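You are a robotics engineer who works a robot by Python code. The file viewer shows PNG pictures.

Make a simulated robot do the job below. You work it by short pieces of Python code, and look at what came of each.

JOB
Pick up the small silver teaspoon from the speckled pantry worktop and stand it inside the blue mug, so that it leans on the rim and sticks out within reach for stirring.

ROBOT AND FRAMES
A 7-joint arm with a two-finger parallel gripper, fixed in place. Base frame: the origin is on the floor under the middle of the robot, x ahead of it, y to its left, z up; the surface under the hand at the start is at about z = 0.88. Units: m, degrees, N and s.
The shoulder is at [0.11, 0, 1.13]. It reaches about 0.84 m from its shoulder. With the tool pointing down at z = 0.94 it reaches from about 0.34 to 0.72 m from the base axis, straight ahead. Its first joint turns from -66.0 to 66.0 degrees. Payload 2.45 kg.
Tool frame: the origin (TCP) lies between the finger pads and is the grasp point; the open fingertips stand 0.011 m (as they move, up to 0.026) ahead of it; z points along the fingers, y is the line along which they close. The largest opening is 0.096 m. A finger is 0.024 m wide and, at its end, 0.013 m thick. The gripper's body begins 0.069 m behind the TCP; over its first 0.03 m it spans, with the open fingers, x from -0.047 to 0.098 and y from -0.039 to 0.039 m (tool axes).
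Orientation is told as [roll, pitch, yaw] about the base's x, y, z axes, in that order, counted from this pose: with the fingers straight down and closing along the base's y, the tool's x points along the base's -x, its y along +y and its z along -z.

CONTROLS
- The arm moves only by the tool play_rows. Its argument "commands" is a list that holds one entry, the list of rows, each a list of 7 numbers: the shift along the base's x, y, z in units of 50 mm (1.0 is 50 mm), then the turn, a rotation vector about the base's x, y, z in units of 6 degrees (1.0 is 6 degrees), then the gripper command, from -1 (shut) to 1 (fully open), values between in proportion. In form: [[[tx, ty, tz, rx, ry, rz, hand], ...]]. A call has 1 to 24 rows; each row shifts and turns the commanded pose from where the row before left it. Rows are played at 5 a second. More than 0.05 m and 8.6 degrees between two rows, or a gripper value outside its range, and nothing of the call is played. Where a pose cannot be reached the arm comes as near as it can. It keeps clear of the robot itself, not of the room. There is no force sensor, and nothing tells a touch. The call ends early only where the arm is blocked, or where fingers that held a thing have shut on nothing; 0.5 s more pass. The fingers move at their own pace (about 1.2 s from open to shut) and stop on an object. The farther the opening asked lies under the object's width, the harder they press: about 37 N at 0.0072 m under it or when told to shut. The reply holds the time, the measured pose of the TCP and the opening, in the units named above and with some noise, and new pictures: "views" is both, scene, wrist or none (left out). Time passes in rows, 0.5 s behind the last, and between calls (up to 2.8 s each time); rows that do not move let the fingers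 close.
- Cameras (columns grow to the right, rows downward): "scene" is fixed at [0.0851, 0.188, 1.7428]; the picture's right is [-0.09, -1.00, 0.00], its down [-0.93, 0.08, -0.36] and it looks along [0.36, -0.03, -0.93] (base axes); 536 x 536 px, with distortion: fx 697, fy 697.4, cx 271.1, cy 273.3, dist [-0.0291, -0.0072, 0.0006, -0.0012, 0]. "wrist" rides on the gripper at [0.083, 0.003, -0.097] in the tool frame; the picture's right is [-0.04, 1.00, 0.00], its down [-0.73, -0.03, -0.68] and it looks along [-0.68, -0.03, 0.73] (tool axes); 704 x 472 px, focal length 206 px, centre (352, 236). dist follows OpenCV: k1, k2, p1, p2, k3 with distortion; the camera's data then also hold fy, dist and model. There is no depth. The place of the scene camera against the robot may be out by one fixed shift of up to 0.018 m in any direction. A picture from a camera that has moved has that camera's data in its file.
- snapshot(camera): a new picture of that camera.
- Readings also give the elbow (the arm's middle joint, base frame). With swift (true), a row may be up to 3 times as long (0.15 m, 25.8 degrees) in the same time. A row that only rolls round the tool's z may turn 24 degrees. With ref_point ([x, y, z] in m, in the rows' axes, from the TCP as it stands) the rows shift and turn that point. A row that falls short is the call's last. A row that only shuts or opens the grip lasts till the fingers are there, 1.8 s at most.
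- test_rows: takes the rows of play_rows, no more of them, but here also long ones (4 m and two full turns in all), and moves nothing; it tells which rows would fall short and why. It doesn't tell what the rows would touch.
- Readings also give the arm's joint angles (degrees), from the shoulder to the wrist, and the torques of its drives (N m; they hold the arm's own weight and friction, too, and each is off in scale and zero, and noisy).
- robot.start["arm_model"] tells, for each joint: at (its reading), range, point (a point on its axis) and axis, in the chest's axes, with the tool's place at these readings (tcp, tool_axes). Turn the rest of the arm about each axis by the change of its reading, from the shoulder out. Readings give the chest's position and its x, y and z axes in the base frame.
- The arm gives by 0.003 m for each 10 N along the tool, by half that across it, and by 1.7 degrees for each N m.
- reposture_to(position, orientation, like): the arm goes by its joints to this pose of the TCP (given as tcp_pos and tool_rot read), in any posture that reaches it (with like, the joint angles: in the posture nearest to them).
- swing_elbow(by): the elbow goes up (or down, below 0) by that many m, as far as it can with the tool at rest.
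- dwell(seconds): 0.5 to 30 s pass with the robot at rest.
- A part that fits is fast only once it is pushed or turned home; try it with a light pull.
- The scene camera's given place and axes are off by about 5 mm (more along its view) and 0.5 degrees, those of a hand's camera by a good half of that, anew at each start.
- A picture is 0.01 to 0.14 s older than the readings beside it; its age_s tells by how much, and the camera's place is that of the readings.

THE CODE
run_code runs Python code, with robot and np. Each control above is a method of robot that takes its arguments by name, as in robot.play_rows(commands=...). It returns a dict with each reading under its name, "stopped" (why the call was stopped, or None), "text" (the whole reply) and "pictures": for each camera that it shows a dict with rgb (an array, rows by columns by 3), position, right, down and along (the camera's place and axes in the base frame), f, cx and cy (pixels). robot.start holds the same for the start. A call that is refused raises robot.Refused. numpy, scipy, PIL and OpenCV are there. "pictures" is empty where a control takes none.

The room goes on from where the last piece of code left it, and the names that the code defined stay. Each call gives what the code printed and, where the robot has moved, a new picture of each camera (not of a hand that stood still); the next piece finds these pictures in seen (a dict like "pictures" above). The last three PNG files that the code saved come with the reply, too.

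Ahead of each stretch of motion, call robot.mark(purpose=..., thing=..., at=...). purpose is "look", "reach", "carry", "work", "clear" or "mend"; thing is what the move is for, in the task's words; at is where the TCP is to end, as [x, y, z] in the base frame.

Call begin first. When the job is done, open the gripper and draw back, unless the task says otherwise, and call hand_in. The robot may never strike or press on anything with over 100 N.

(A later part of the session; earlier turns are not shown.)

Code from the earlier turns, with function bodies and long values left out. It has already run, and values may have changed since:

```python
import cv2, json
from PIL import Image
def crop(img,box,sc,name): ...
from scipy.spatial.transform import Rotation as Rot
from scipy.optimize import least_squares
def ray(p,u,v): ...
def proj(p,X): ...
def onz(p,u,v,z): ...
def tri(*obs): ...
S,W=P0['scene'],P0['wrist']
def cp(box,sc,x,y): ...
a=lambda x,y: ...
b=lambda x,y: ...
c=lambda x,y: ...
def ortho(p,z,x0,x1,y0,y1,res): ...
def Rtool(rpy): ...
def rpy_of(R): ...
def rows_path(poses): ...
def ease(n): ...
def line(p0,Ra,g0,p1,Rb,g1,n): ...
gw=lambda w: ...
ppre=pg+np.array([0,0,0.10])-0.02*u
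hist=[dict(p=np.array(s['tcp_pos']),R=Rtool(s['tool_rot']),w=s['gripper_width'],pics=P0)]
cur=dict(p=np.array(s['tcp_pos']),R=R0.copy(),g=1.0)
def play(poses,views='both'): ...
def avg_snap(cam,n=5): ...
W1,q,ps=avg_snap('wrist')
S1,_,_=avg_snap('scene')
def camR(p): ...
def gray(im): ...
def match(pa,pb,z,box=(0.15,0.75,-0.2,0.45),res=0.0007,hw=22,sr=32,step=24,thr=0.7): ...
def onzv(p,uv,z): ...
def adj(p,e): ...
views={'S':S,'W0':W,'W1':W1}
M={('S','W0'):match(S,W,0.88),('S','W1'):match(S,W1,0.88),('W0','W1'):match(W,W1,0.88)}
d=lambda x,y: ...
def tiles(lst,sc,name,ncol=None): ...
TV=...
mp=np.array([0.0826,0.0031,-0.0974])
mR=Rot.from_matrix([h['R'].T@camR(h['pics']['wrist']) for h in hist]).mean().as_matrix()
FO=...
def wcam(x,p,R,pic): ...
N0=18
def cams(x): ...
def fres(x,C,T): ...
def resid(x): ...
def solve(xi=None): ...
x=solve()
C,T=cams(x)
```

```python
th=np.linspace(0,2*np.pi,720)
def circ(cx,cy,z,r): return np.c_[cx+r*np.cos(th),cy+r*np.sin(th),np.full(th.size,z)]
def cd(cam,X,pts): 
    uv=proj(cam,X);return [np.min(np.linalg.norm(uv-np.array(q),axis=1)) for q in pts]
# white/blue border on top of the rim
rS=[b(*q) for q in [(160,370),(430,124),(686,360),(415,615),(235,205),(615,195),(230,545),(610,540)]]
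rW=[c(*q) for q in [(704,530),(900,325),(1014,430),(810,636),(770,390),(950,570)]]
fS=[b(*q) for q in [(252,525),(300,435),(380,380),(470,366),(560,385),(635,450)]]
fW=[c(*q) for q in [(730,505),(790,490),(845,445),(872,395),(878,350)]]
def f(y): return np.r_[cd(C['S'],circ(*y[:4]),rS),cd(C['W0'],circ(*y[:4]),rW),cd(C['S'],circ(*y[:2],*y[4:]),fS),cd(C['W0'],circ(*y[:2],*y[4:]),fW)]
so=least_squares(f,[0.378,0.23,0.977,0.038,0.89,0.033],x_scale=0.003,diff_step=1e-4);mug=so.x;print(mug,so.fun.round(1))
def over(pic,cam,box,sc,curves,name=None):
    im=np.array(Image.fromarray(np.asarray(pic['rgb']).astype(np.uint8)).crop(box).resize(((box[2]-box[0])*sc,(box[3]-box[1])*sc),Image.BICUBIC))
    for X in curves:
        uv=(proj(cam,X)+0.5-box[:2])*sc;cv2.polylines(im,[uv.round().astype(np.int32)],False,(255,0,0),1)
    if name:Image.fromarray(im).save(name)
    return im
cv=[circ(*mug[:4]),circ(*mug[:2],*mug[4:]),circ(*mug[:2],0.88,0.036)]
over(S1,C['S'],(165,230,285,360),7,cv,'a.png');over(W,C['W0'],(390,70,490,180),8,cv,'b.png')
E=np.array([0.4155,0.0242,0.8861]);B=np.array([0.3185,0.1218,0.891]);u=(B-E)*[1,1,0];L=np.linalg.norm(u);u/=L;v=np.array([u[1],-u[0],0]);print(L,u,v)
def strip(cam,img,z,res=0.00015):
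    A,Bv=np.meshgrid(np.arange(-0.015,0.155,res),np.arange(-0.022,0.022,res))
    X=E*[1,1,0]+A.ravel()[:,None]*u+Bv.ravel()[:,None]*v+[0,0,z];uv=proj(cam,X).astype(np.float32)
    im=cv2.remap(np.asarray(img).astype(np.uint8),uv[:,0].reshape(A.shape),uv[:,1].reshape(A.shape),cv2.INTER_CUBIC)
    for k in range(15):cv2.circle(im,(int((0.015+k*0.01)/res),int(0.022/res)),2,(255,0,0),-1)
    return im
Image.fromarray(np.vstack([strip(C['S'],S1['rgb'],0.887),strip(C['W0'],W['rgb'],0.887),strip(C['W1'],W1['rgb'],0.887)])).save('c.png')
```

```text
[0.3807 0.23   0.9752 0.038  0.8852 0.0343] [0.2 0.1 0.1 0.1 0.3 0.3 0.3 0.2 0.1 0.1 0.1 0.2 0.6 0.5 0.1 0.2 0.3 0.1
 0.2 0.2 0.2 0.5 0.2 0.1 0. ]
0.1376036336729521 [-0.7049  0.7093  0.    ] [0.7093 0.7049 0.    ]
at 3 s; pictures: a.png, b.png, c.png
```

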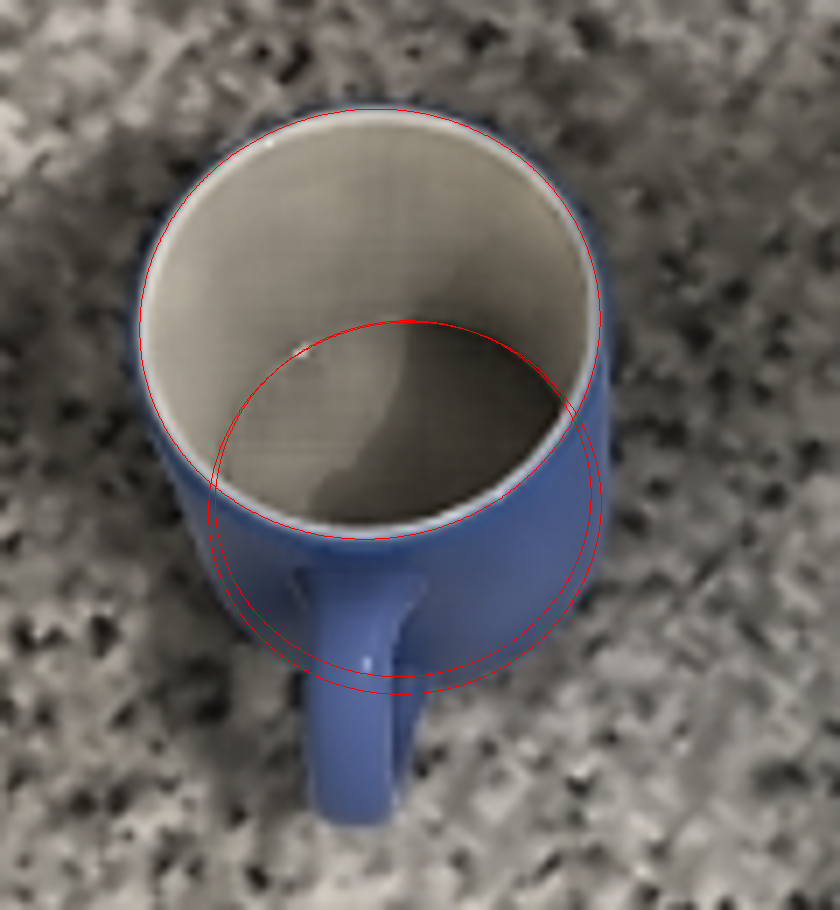

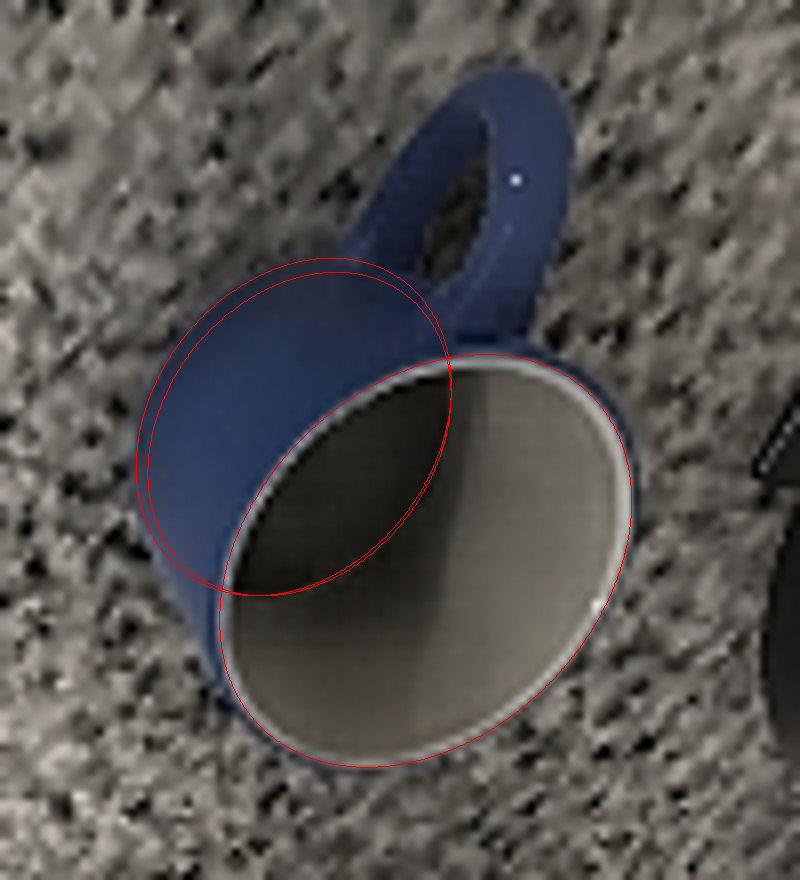

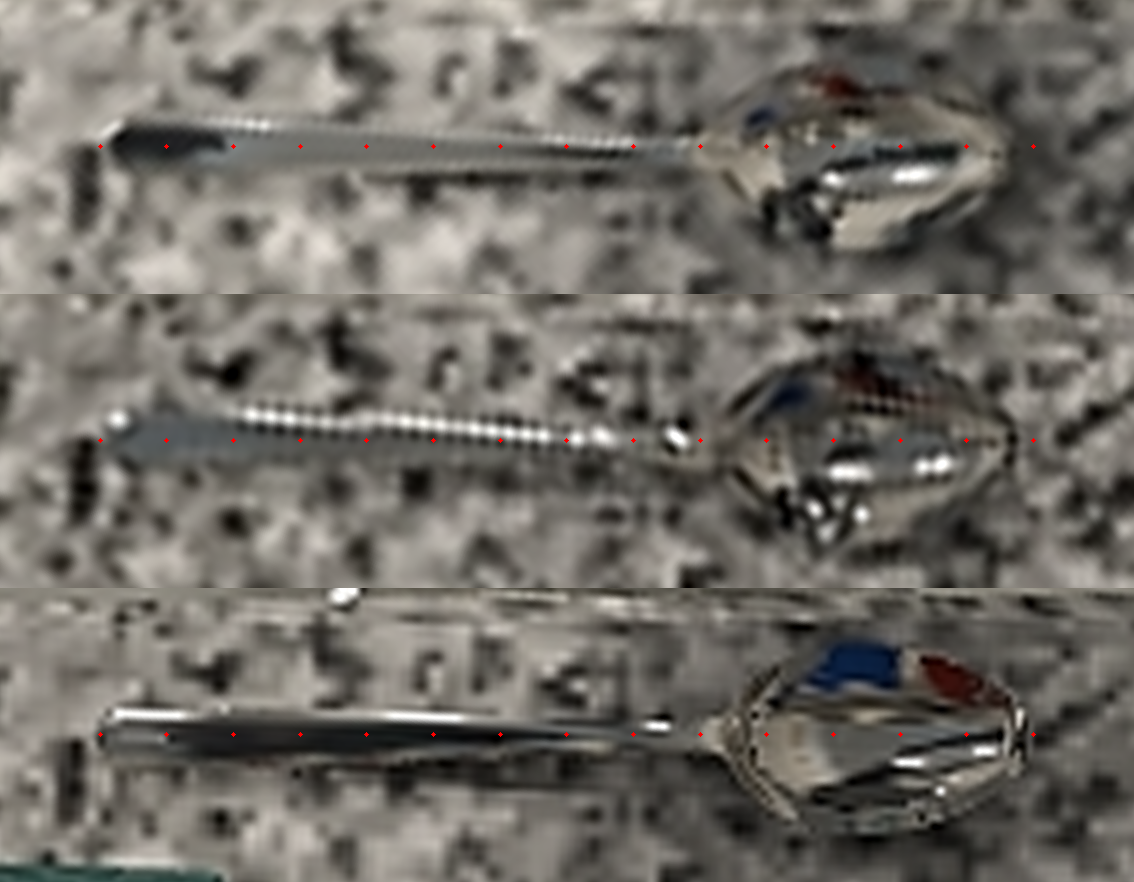

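```python
Rg=Rtool([0,28,-45.2])
corner=np.array([-0.0117,0,0.0263])
G=E+0.020*u-0.0002*v;G[2]=0.8805
pg=G-Rg@corner;print(pg)
robot.mark(purpose='reach',thing='small silver teaspoon',at=[float(q) for q in pg])
p2=pg+(ppre-pg)*0.12
r=play(line(cur['p'],cur['R'],cur['g'],p2,Rg,gw(0.024),6))
W2,_,_=avg_snap('wrist');S2,_,_=avg_snap('scene')
crop(W2['rgb'],(290,0,420,270),4,'a.png');crop(W2['rgb'],(300,175,400,255),12,'b.png');crop(S2['rgb'],(295,220,425,350),8,'c.png')
```

```text
[0.4027 0.0368 0.9092]
time: 4.2
tcp_pos: [0.4032, 0.0347, 0.9211]
tool_rot: [0.1, 28.2, -45.4]
gripper_width: 0.0257
joint angles: [1.7, 37.4, -5.0, 118.0, 26.9, 50.7, 17.2]
joint torques: [-0.49, -9.15, -0.11, -1.67, 0.2, 0.61, 0.01]
elbow: [0.3258, -0.0115, 1.3683]
joints allow a turn about the tool's z of: [190.0, -270.0]
chest position: [0.1097, -0.0005, 1.1298]
chest axes: [[1.0, 0.0, 0.0], [0.0, 1.0, 0.0], [0.0, 0.0, 1.0]]
stopped None cmd [0.404  0.035  0.9213] [  0.   28.  -45.2]
at 4 s; pictures: scene, wrist, a.png, b.png, c.png
```

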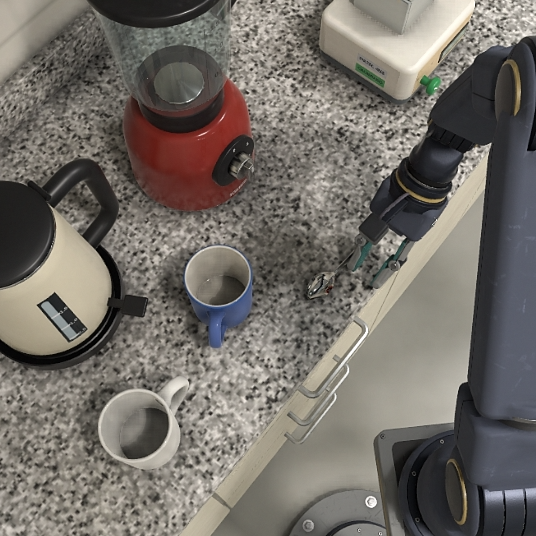

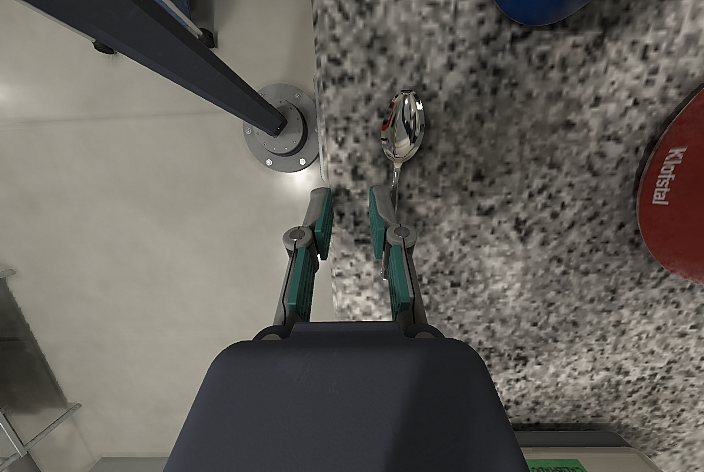

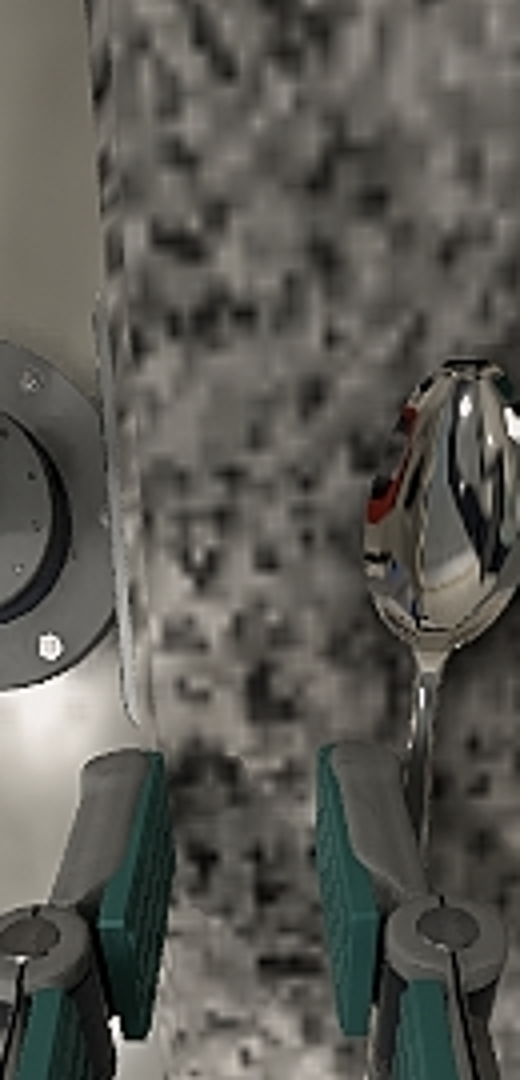

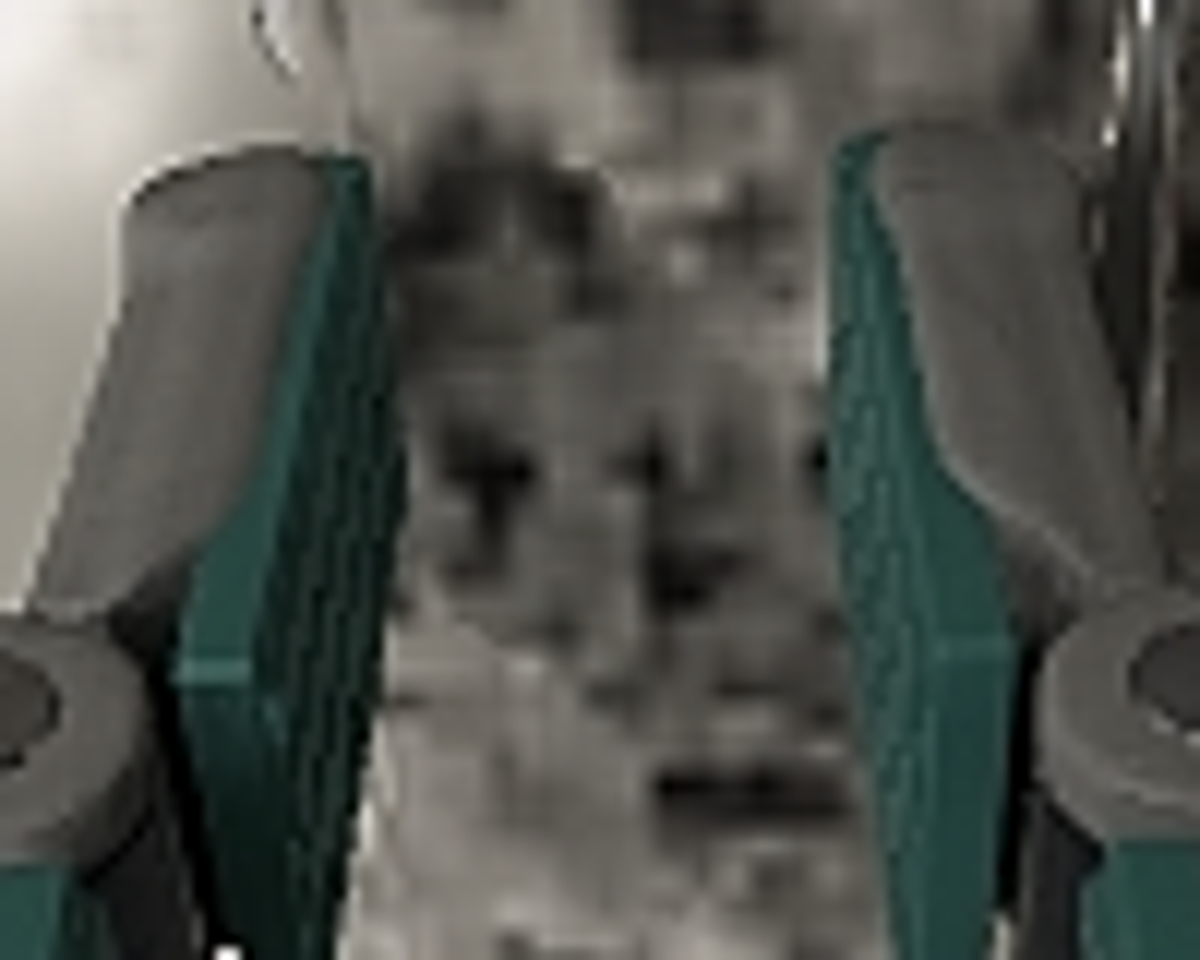

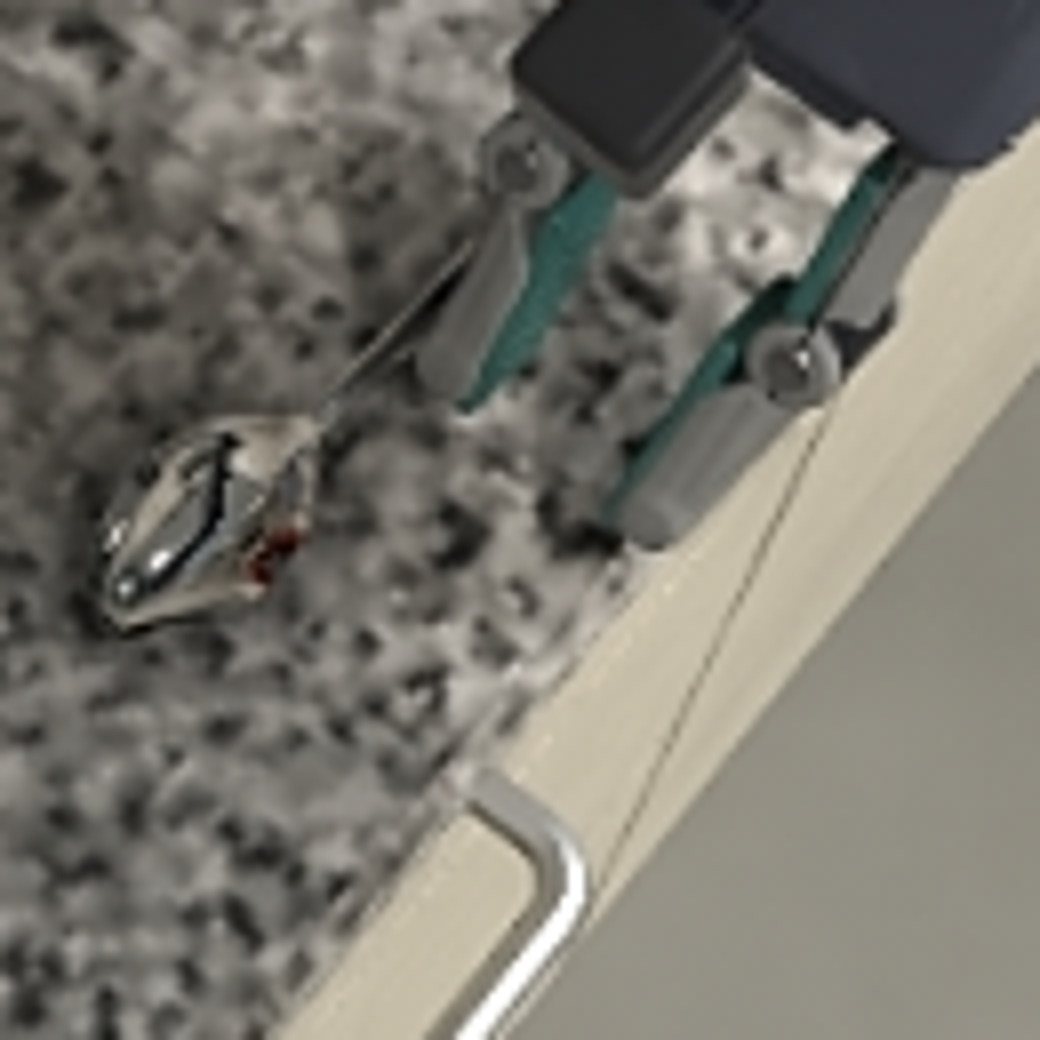

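```python
W2b,_,_=avg_snap('wrist');S2b,_,_=avg_snap('scene')
print('still?',np.abs(W2b['rgb'].astype(float)-W2['rgb'])[80:180,370:435].mean(),np.abs(W2b['rgb'].astype(float)-W2['rgb'])[80:180,470:535].mean())
TV['W2']=dict(p=(hist[2]['p']+p2)/2,R=Rtool([0.05,28.1,-45.3]),w=0.025,pic=W2,zi=1)
FO+=[('W2','W2',1,-1,300+370/12-.5,175+163/12-.5),('W2','W2',-1,-1,300+412/12-.5,175+485/12-.5),('W2','W2',1,1,300+834/12-.5,175+147/12-.5),
     ('S','W2',1,1,295+468/8-.5,220+414/8-.5),('S','W2',1,-1,295+603/8-.5,220+520/8-.5)]
c2=wcam(x,TV['W2']['p'],TV['W2']['R'],W2)
for k in ('S','W0','W1'):
    M[(k,'W2')]=match(C[k],c2,0.88,sr=12);print(k,len(M[(k,'W2')]))
x=solve(x);C,T=cams(x);print(fres(x,C,T).round(1).tolist())
print('corner z',T['W2'][0]+T['W2'][1]@corner)
crop(W2['rgb'],(360,80,440,295),6,'a.png');crop(W2['rgb'],(365,240,415,295),16,'b.png')
over(S2,C['S'],(165,230,285,360),5,cv,'c.png');
```

```text
still? 0.6075384615384616 0.5618974358974359
S 108
W0 188
W1 182
z 0.8800503962534983 0.0007387607885927653 rms 0.5479101689406903
scene [-0.0124  0.0024  0.0139 -0.0005  0.0097  0.0114] [0.001  0.0009 0.0017 0.001  0.0011 0.002 ]
wrist [-0.0017  0.0007  0.0021 -0.0039  0.0033 -0.0052] [0.0003 0.0003 0.0005 0.0011 0.0013 0.0018]
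fing [-0.0003  0.0014 -0.0003  0.0003 -0.    ] [0.0004 0.0004 0.0001 0.0001 0.0003]
[[ 0.     -0.0001 -0.0002 -0.0006 -0.0009  0.0016]
 [ 0.0001 -0.0002  0.0004  0.0003  0.0001  0.0003]
 [-0.0001  0.0002 -0.0001  0.0003  0.0001 -0.0012]]
[[-0.1, -0.1], [0.1, -0.2], [0.1, 0.6], [0.1, -0.6], [-0.6, -0.2], [-0.6, 0.6], [0.5, -0.1], [0.0, 0.2], [-0.7, -0.1], [-0.0, 0.3], [0.0, -0.2], [0.1, 0.5], [-0.0, 0.7], [-0.2, 0.1], [0.2, -0.3], [-0.0, 0.8], [-0.1, -0.1], [0.3, 0.3], [-0.5, -0.9]]
corner z [0.4021 0.0365 0.8923]
at 4 s; pictures: a.png, b.png, c.png
```

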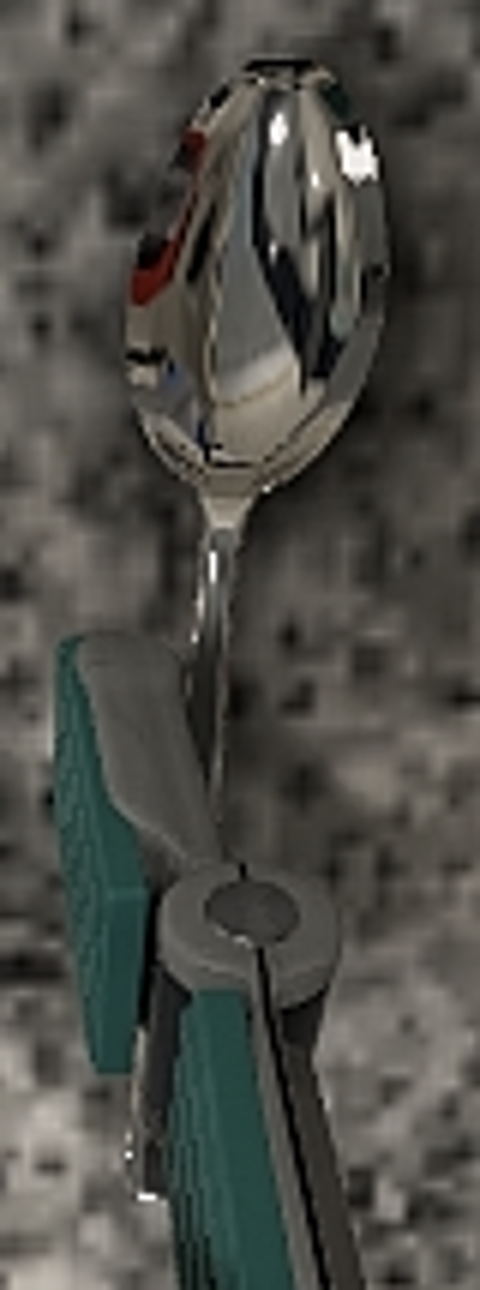

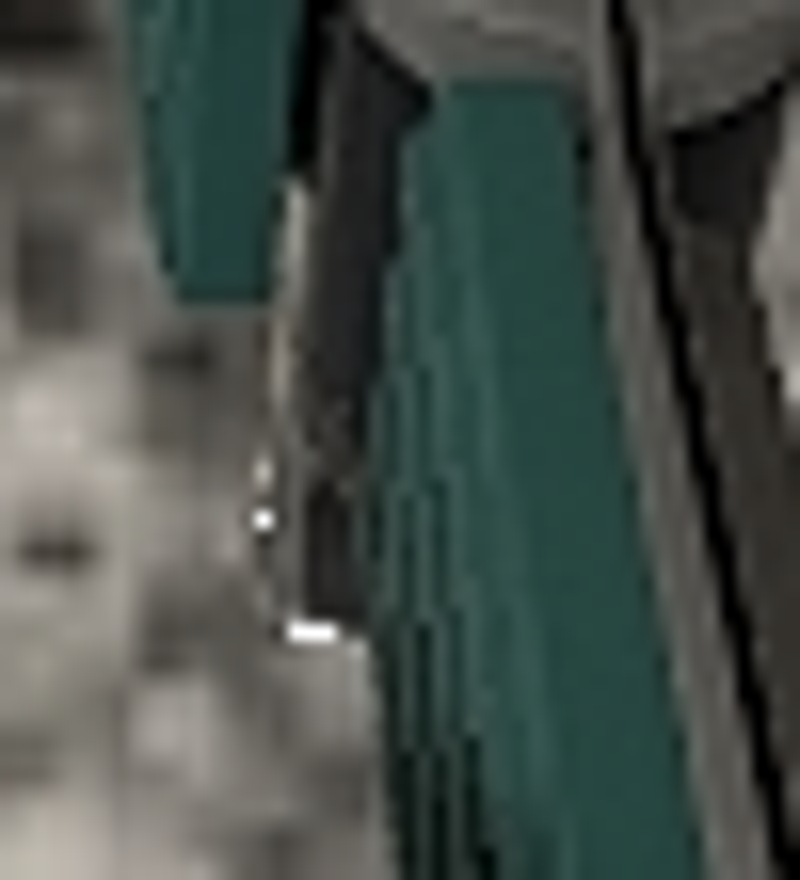

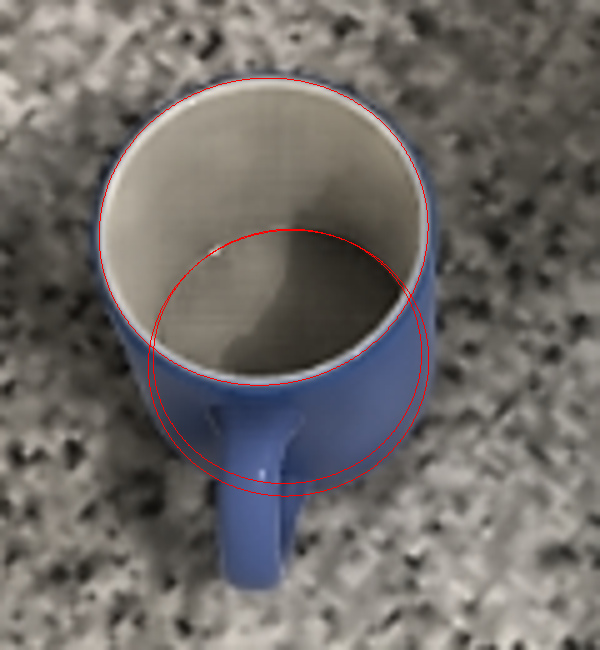

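```python
e_=lambda x,y:cp((360,80),6,x,y); f_=lambda x,y:cp((295,220),8,x,y)
Bn,er=tri((C['S'],*f_(112,622)),(C['W2'],*e_(280,58)));print('tip',Bn,er)
Nn,er=tri((C['S'],*f_(320,418)),(C['W2'],*e_(221,530)));print('neck',Nn,er)
for z in (0.883,0.886):print(z,onz(C['W2'],*e_(160,1198),z),np.linalg.norm((onz(C['W2'],*e_(160,1198),z)-Bn)[:2]))
E=onz(C['W2'],*e_(160,1198),0.884);B=Bn;u=(B-E)*[1,1,0];L=np.linalg.norm(u);u/=L;v=np.array([u[1],-u[0],0]);yaw=np.degrees(np.arctan2(-u[1],-u[0]));print(L,u,yaw,(Nn-E)@u,(Nn-E)@v)
Image.fromarray(np.vstack([strip(C['S'],S2['rgb'],0.89),strip(C['W2'],W2['rgb'],0.884),strip(C['W2'],W2['rgb'],0.891)])).save('a.png')
print('appliance near corner',onz(C['S'],402,104,0.88),onz(C['S'],402,75,0.94),'knob',onz(C['S'],430,85,0.91))
Rg=Rtool([0,28,yaw]);G=E+0.020*u;G[2]=0.8808;pg=G-Rg@corner;print(pg,'wrist',pg-0.2166*Rg[:,2],'body low',pg+Rg@[-0.047,0.039,-0.069],pg+Rg@[-0.047,-0.039,-0.069])
crop(S2['rgb'],(300,0,536,300),4,'b.png');crop(W['rgb'],(250,220,390,330),7,'c.png')
```

```text
tip [0.3723 0.1201 0.8913] [0.0004, 0.0004]
neck [0.4025 0.0826 0.893 ] [0.0001, 0.0001]
0.883 [0.4621 0.0156 0.883 ] 0.13784874991265134
0.886 [0.4607 0.0163 0.886 ] 0.13635969889075641
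0.13735214392705097 [-0.6506  0.7595  0.    ] -49.415799396096745 0.08916204498549536 -0.0015269984384061902
appliance near corner [ 0.6559 -0.0511  0.88  ] [ 0.6624 -0.0414  0.94  ] knob [ 0.6637 -0.0873  0.91  ]
[0.4499 0.0295 0.9095] wrist [ 0.5161 -0.0477  1.1008] body low [ 0.5276 -0.0013  0.9484] [ 0.4684 -0.052   0.9484]
at 4 s; pictures: a.png, b.png, c.png
```

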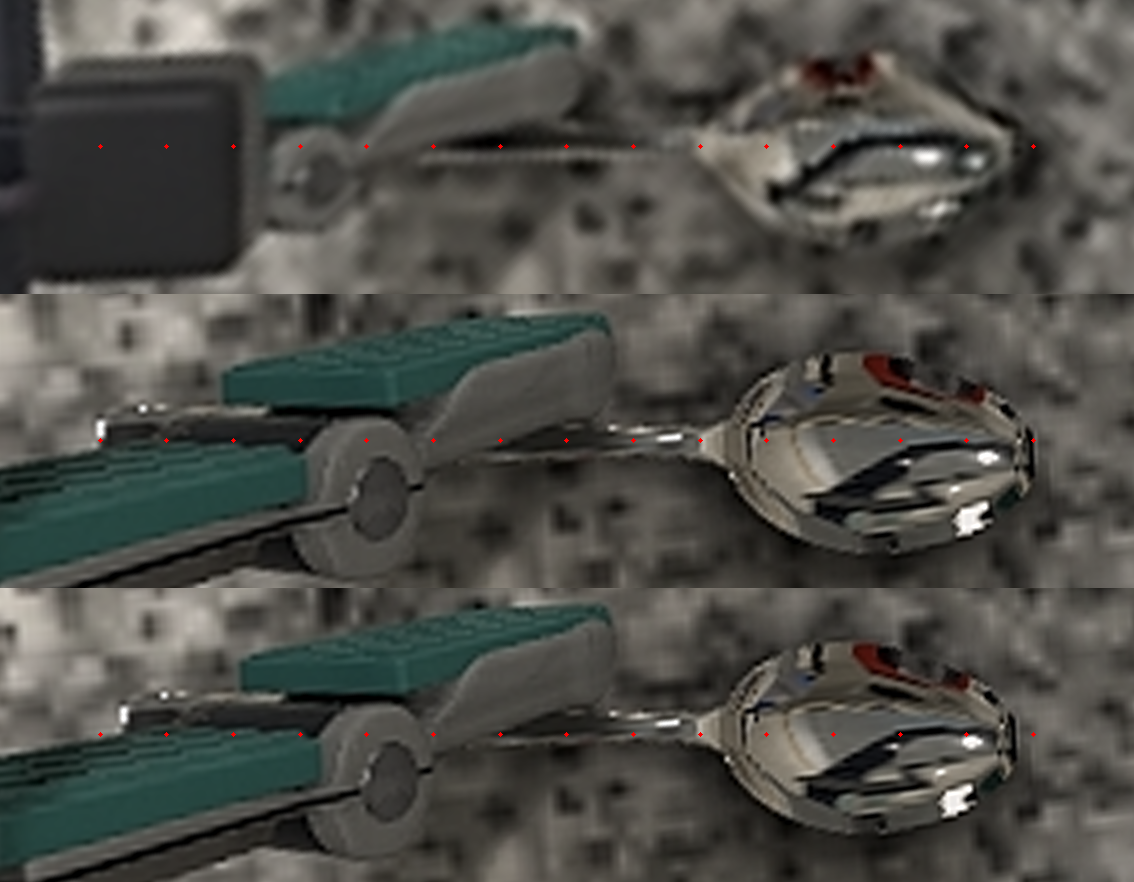

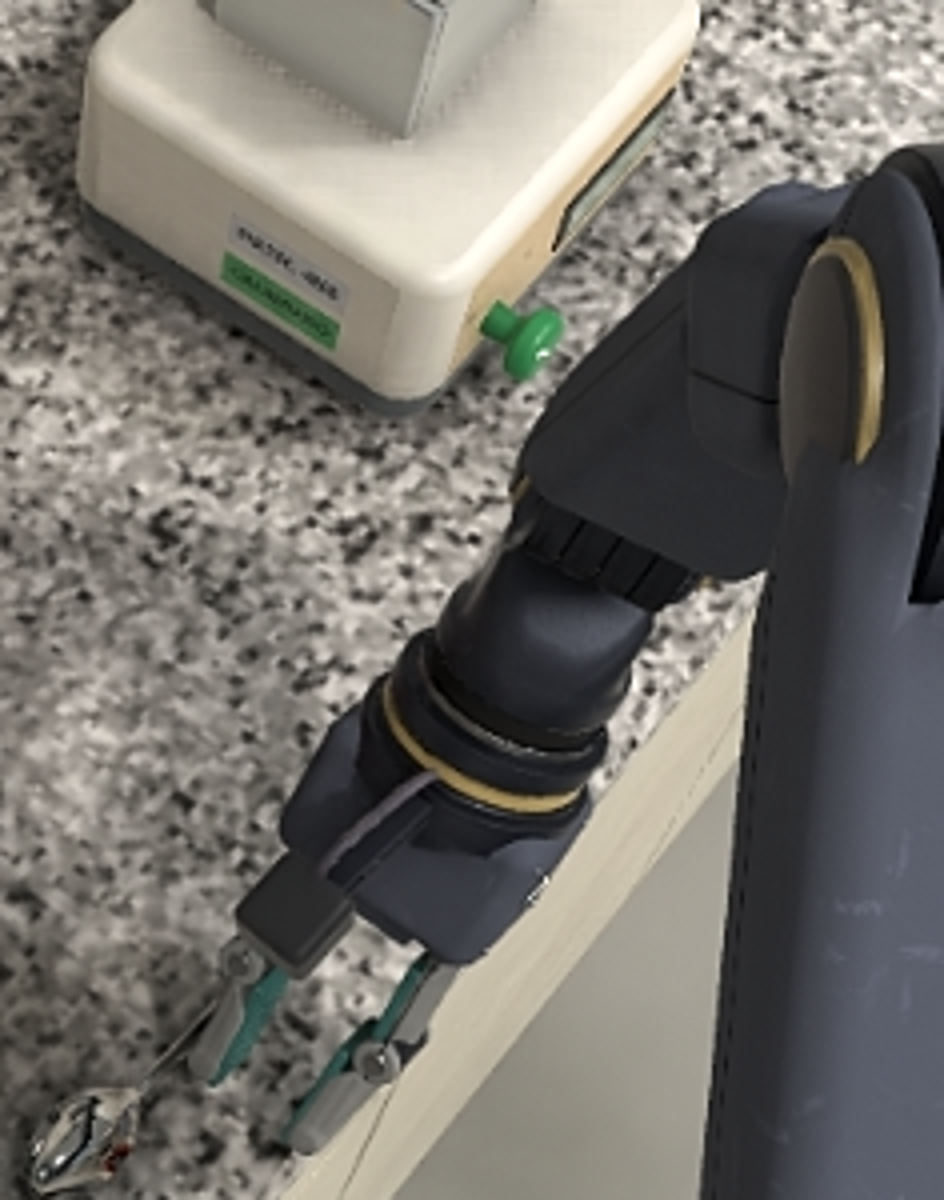

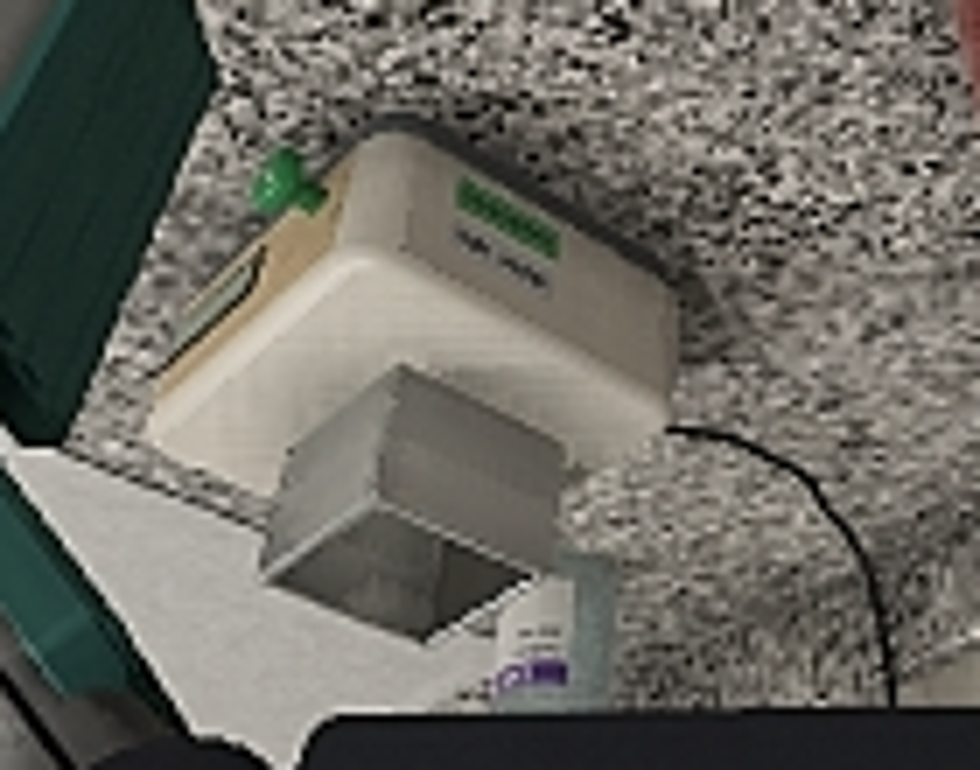

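```python
pg=pg-0.0005*v
robot.mark(purpose='reach',thing='small silver teaspoon',at=[float(q) for q in pg])
p3=pg+np.array([0,0,0.010])
ps=line(cur['p'],cur['R'],cur['g'],p3,Rg,cur['g'],5)
ps=[(p+[0,0,h],R,g) for (p,R,g),h in zip(ps,[0,0.009,0.012,0.011,0.007,0])]
r=play(ps)
W3,_,_=avg_snap('wrist');S3,_,_=avg_snap('scene')
crop(W3['rgb'],(290,0,420,270),4,'a.png');crop(W3['rgb'],(300,175,400,255),12,'b.png');crop(S3['rgb'],(295,190,425,320),8,'c.png')
```

```text
time: 5.7
tcp_pos: [0.4501, 0.0298, 0.918]
tool_rot: [0.0, 28.3, -49.4]
gripper_width: 0.0257
joint angles: [2.2, 41.9, -5.8, 108.0, 27.5, 55.5, 21.4]
joint torques: [0.04, -10.04, -0.23, -2.2, 0.2, 0.56, -0.07]
elbow: [0.3468, -0.0122, 1.3524]
joints allow a turn about the tool's z of: [180.0, -270.0]
chest position: [0.1097, -0.0005, 1.1298]
chest axes: [[1.0, 0.0, 0.0], [0.0, 1.0, 0.0], [0.0, 0.0, 1.0]]
stopped None cmd [0.4495 0.0292 0.9195] [ -0.      28.     -49.4158]
at 6 s; pictures: scene, wrist, a.png, b.png, c.png
```

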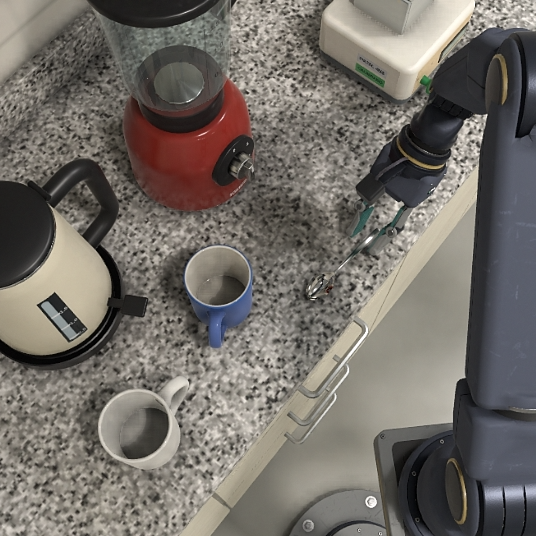

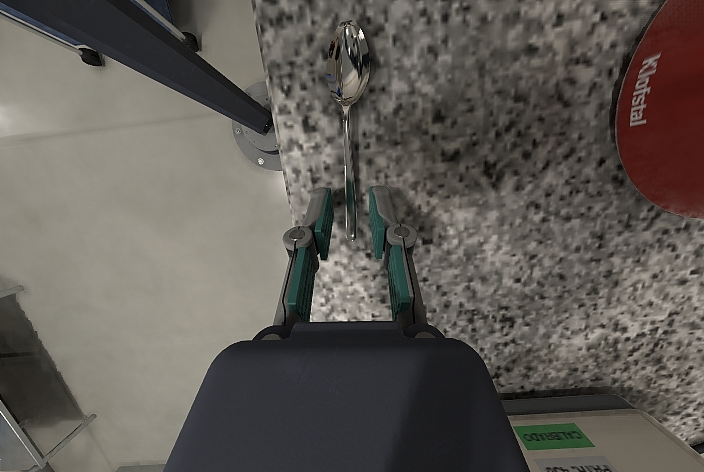

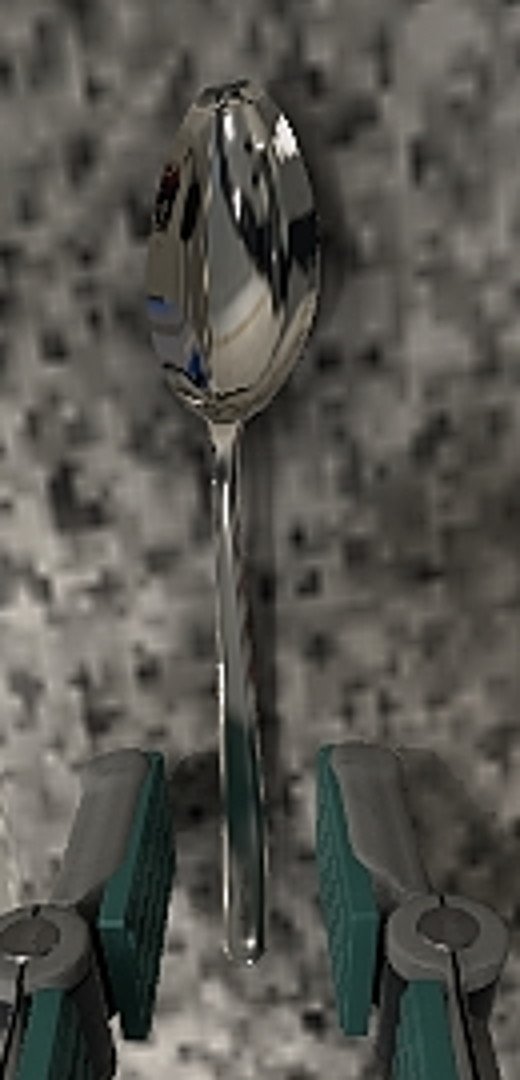

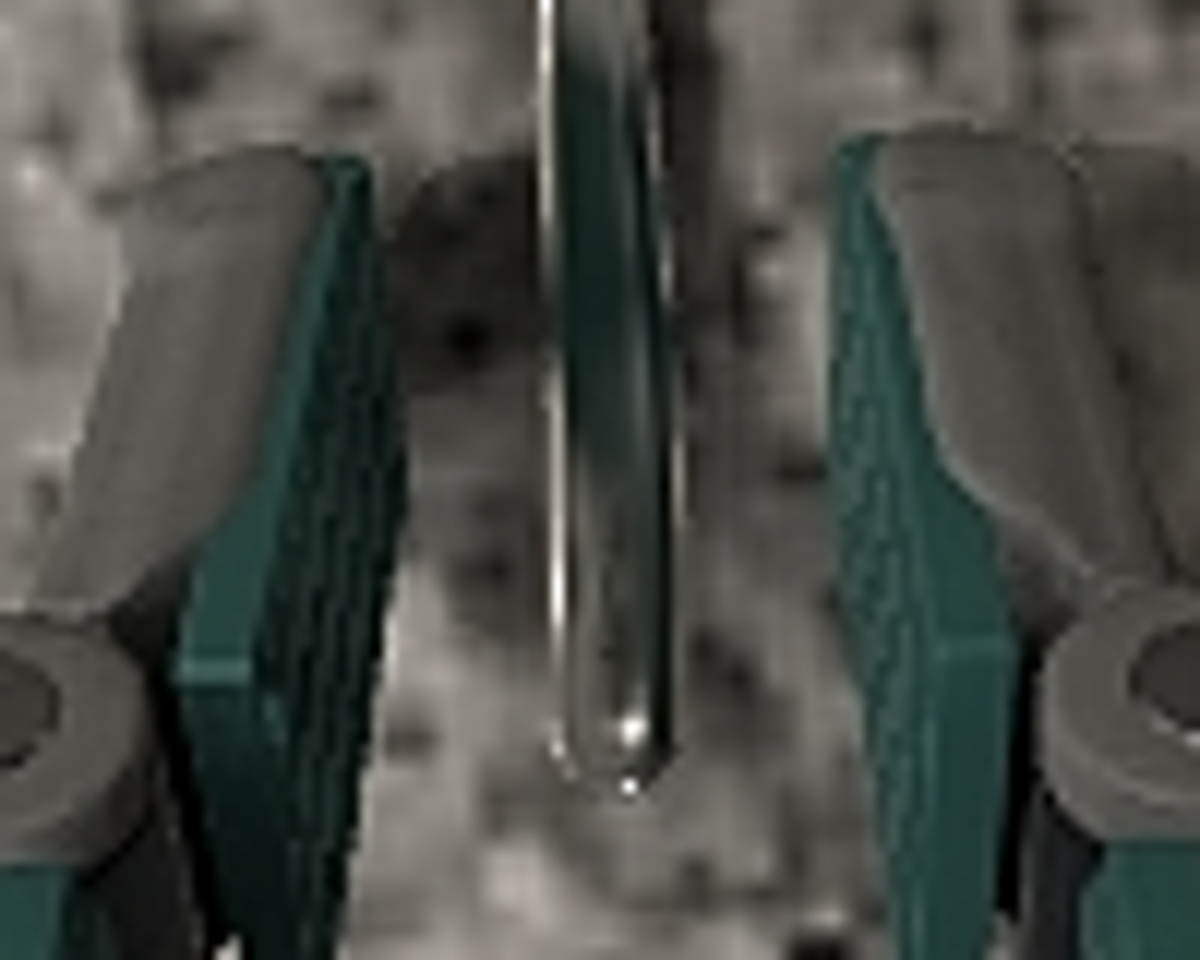

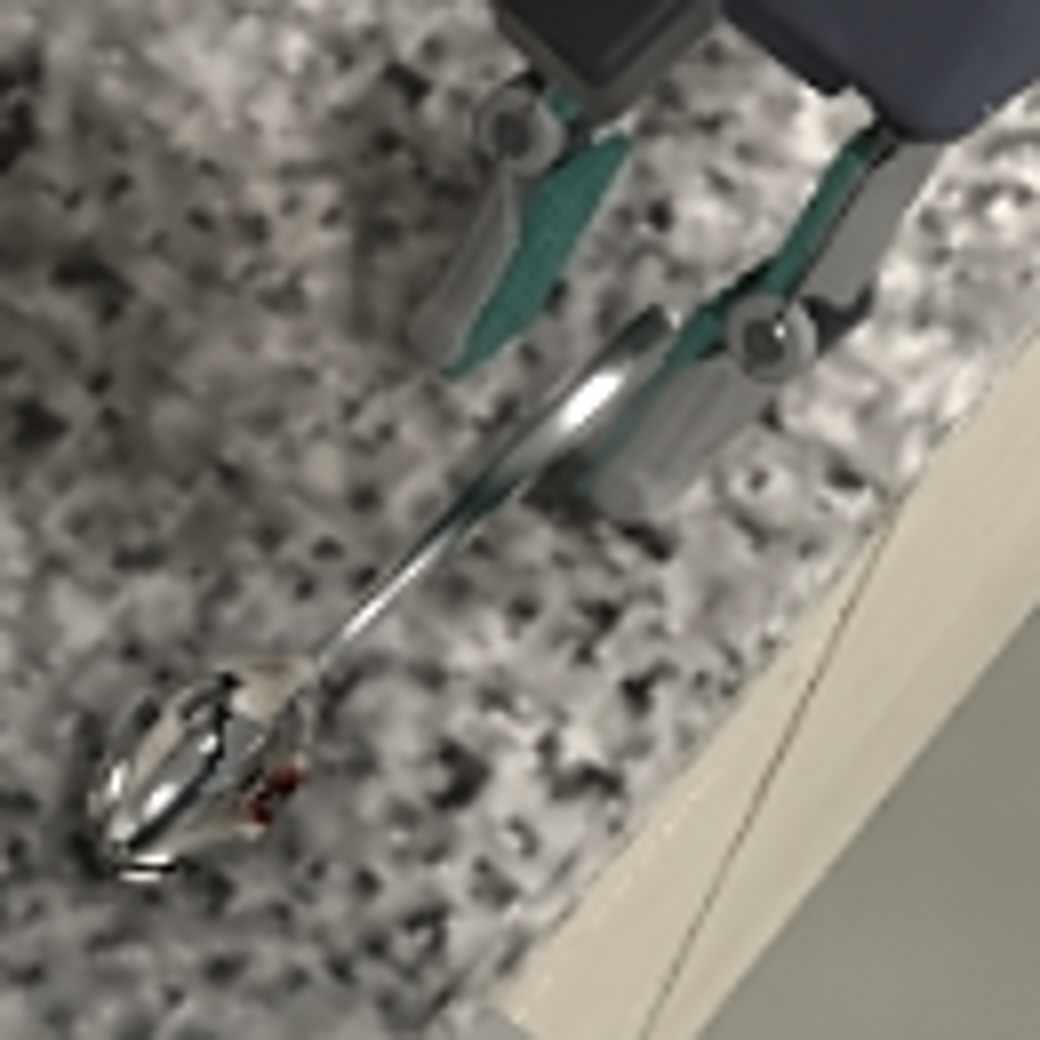

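```python
TV['W3']=dict(p=(hist[3]['p']+p3)/2,R=Rtool([0.0,28.15,-49.4]),w=0.025,pic=W3,zi=1)
c3=wcam(x,TV['W3']['p'],TV['W3']['R'],W3)
for k in ('S','W2'):
    M[(k,'W3')]=match(C[k],c3,0.88,sr=12);print(k,len(M[(k,'W3')]))
x=solve(x);C,T=cams(x)
print('tcp',T['W3'][0],rpy_of(T['W3'][1]),'corner',T['W3'][0]+T['W3'][1]@corner)
g_=lambda x,y:cp((290,0),4,x,y);h_=lambda x,y:cp((295,190),8,x,y)
E,er=tri((C['W2'],*e_(160,1198)),(C['W3'],*g_(246,966)),(C['S'],*h_(667,310)));print('end',E,er)
B,er=tri((C['W2'],*e_(280,58)),(C['W3'],*g_(228,80)));print('tip',B,er)
Nn,er=tri((C['W2'],*e_(221,530)),(C['W3'],*g_(226,452)));print('neck',Nn,er)
# height profile: handle's edge as seen from W3 and from the side in W2
print('mid edge',[ (z,round(float((onz(C['W2'],*e_(224,820),z)-E)@u),4),round(float((onz(C['W2'],*e_(224,820),z)-E)@v),4),round(float((onz(C['W3'],*g_(257,680),z)-E)@u),4),round(float((onz(C['W3'],*g_(257,680),z)-E)@v),4)) for z in (0.886,0.890,0.894)])
```

```text
S 90
W2 156
z 0.8799646686429373 0.0006621764334425131 rms 0.520480670761078
scene [-0.0123  0.0023  0.0139 -0.0005  0.0097  0.0119] [0.001  0.0009 0.0016 0.001  0.001  0.0019]
wrist [-0.0017  0.0007  0.0021 -0.0036  0.003  -0.005 ] [0.0003 0.0003 0.0005 0.001  0.0011 0.0018]
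fing [-0.0002  0.0014 -0.0003  0.0003 -0.    ] [0.0004 0.0004 0.0001 0.0001 0.0003]
[[ 0.     -0.0001 -0.0002 -0.0004 -0.0012  0.0015]
 [ 0.0001 -0.0003  0.0004  0.0003 -0.0003  0.0001]
 [-0.0001  0.0002 -0.0002  0.0003 -0.0003 -0.0014]
 [-0.      0.0002  0.0001  0.0002  0.0012  0.0004]]
tcp [0.4498 0.0297 0.9189] [ -0.0472  28.2035 -49.4   ] corner [0.4484 0.0313 0.8902]
end [0.4617 0.0152 0.8842] [0.0006, 0.0007, 0.0002]
tip [0.3725 0.1211 0.8899] [0.0002, 0.0002]
neck [0.4028 0.0829 0.8886] [0.0003, 0.0003]
mid edge [(0.886, 0.0548, 0.0037, 0.0535, 0.0032), (0.89, 0.0555, 0.0029, 0.0532, 0.0032), (0.894, 0.0561, 0.002, 0.053, 0.0033)]
at 6 s; pictures: none, as the robot has not moved
```

```python
pg=cur['p']+np.array([0,0,-0.0092])-0.0002*v
robot.mark(purpose='reach',thing='small silver teaspoon',at=[float(q) for q in pg])
ps=[(cur['p'],Rg,cur['g']),(cur['p']+(pg-cur['p'])*0.6,Rg,cur['g']),(pg,Rg,cur['g']),(pg,Rg,-1)]
r=play(ps)
W4,_,_=avg_snap('wrist');S4,_,_=avg_snap('scene')
crop(W4['rgb'],(290,0,420,270),4,'a.png');crop(W4['rgb'],(300,175,400,255),12,'b.png');crop(S4['rgb'],(295,190,425,320),8,'c.png')
```

```text
time: 7.6
tcp_pos: [0.4493, 0.0296, 0.9123]
tool_rot: [0.1, 28.3, -49.5]
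gripper_width: 0.0023
joint angles: [2.4, 42.7, -5.6, 107.9, 27.7, 54.9, 21.0]
joint torques: [-0.27, -7.44, -0.72, -2.18, -0.05, -0.35, 0.03]
elbow: [0.3504, -0.0108, 1.3503]
joints allow a turn about the tool's z of: [180.0, -270.0]
chest position: [0.1096, -0.0005, 1.1298]
chest axes: [[1.0, 0.0, 0.0001], [0.0, 1.0, 0.0], [-0.0001, 0.0, 1.0]]
stopped None cmd [0.4494 0.029  0.9103] [  0.      28.     -49.4158]
at 8 s; pictures: scene, wrist, a.png, b.png, c.png
```

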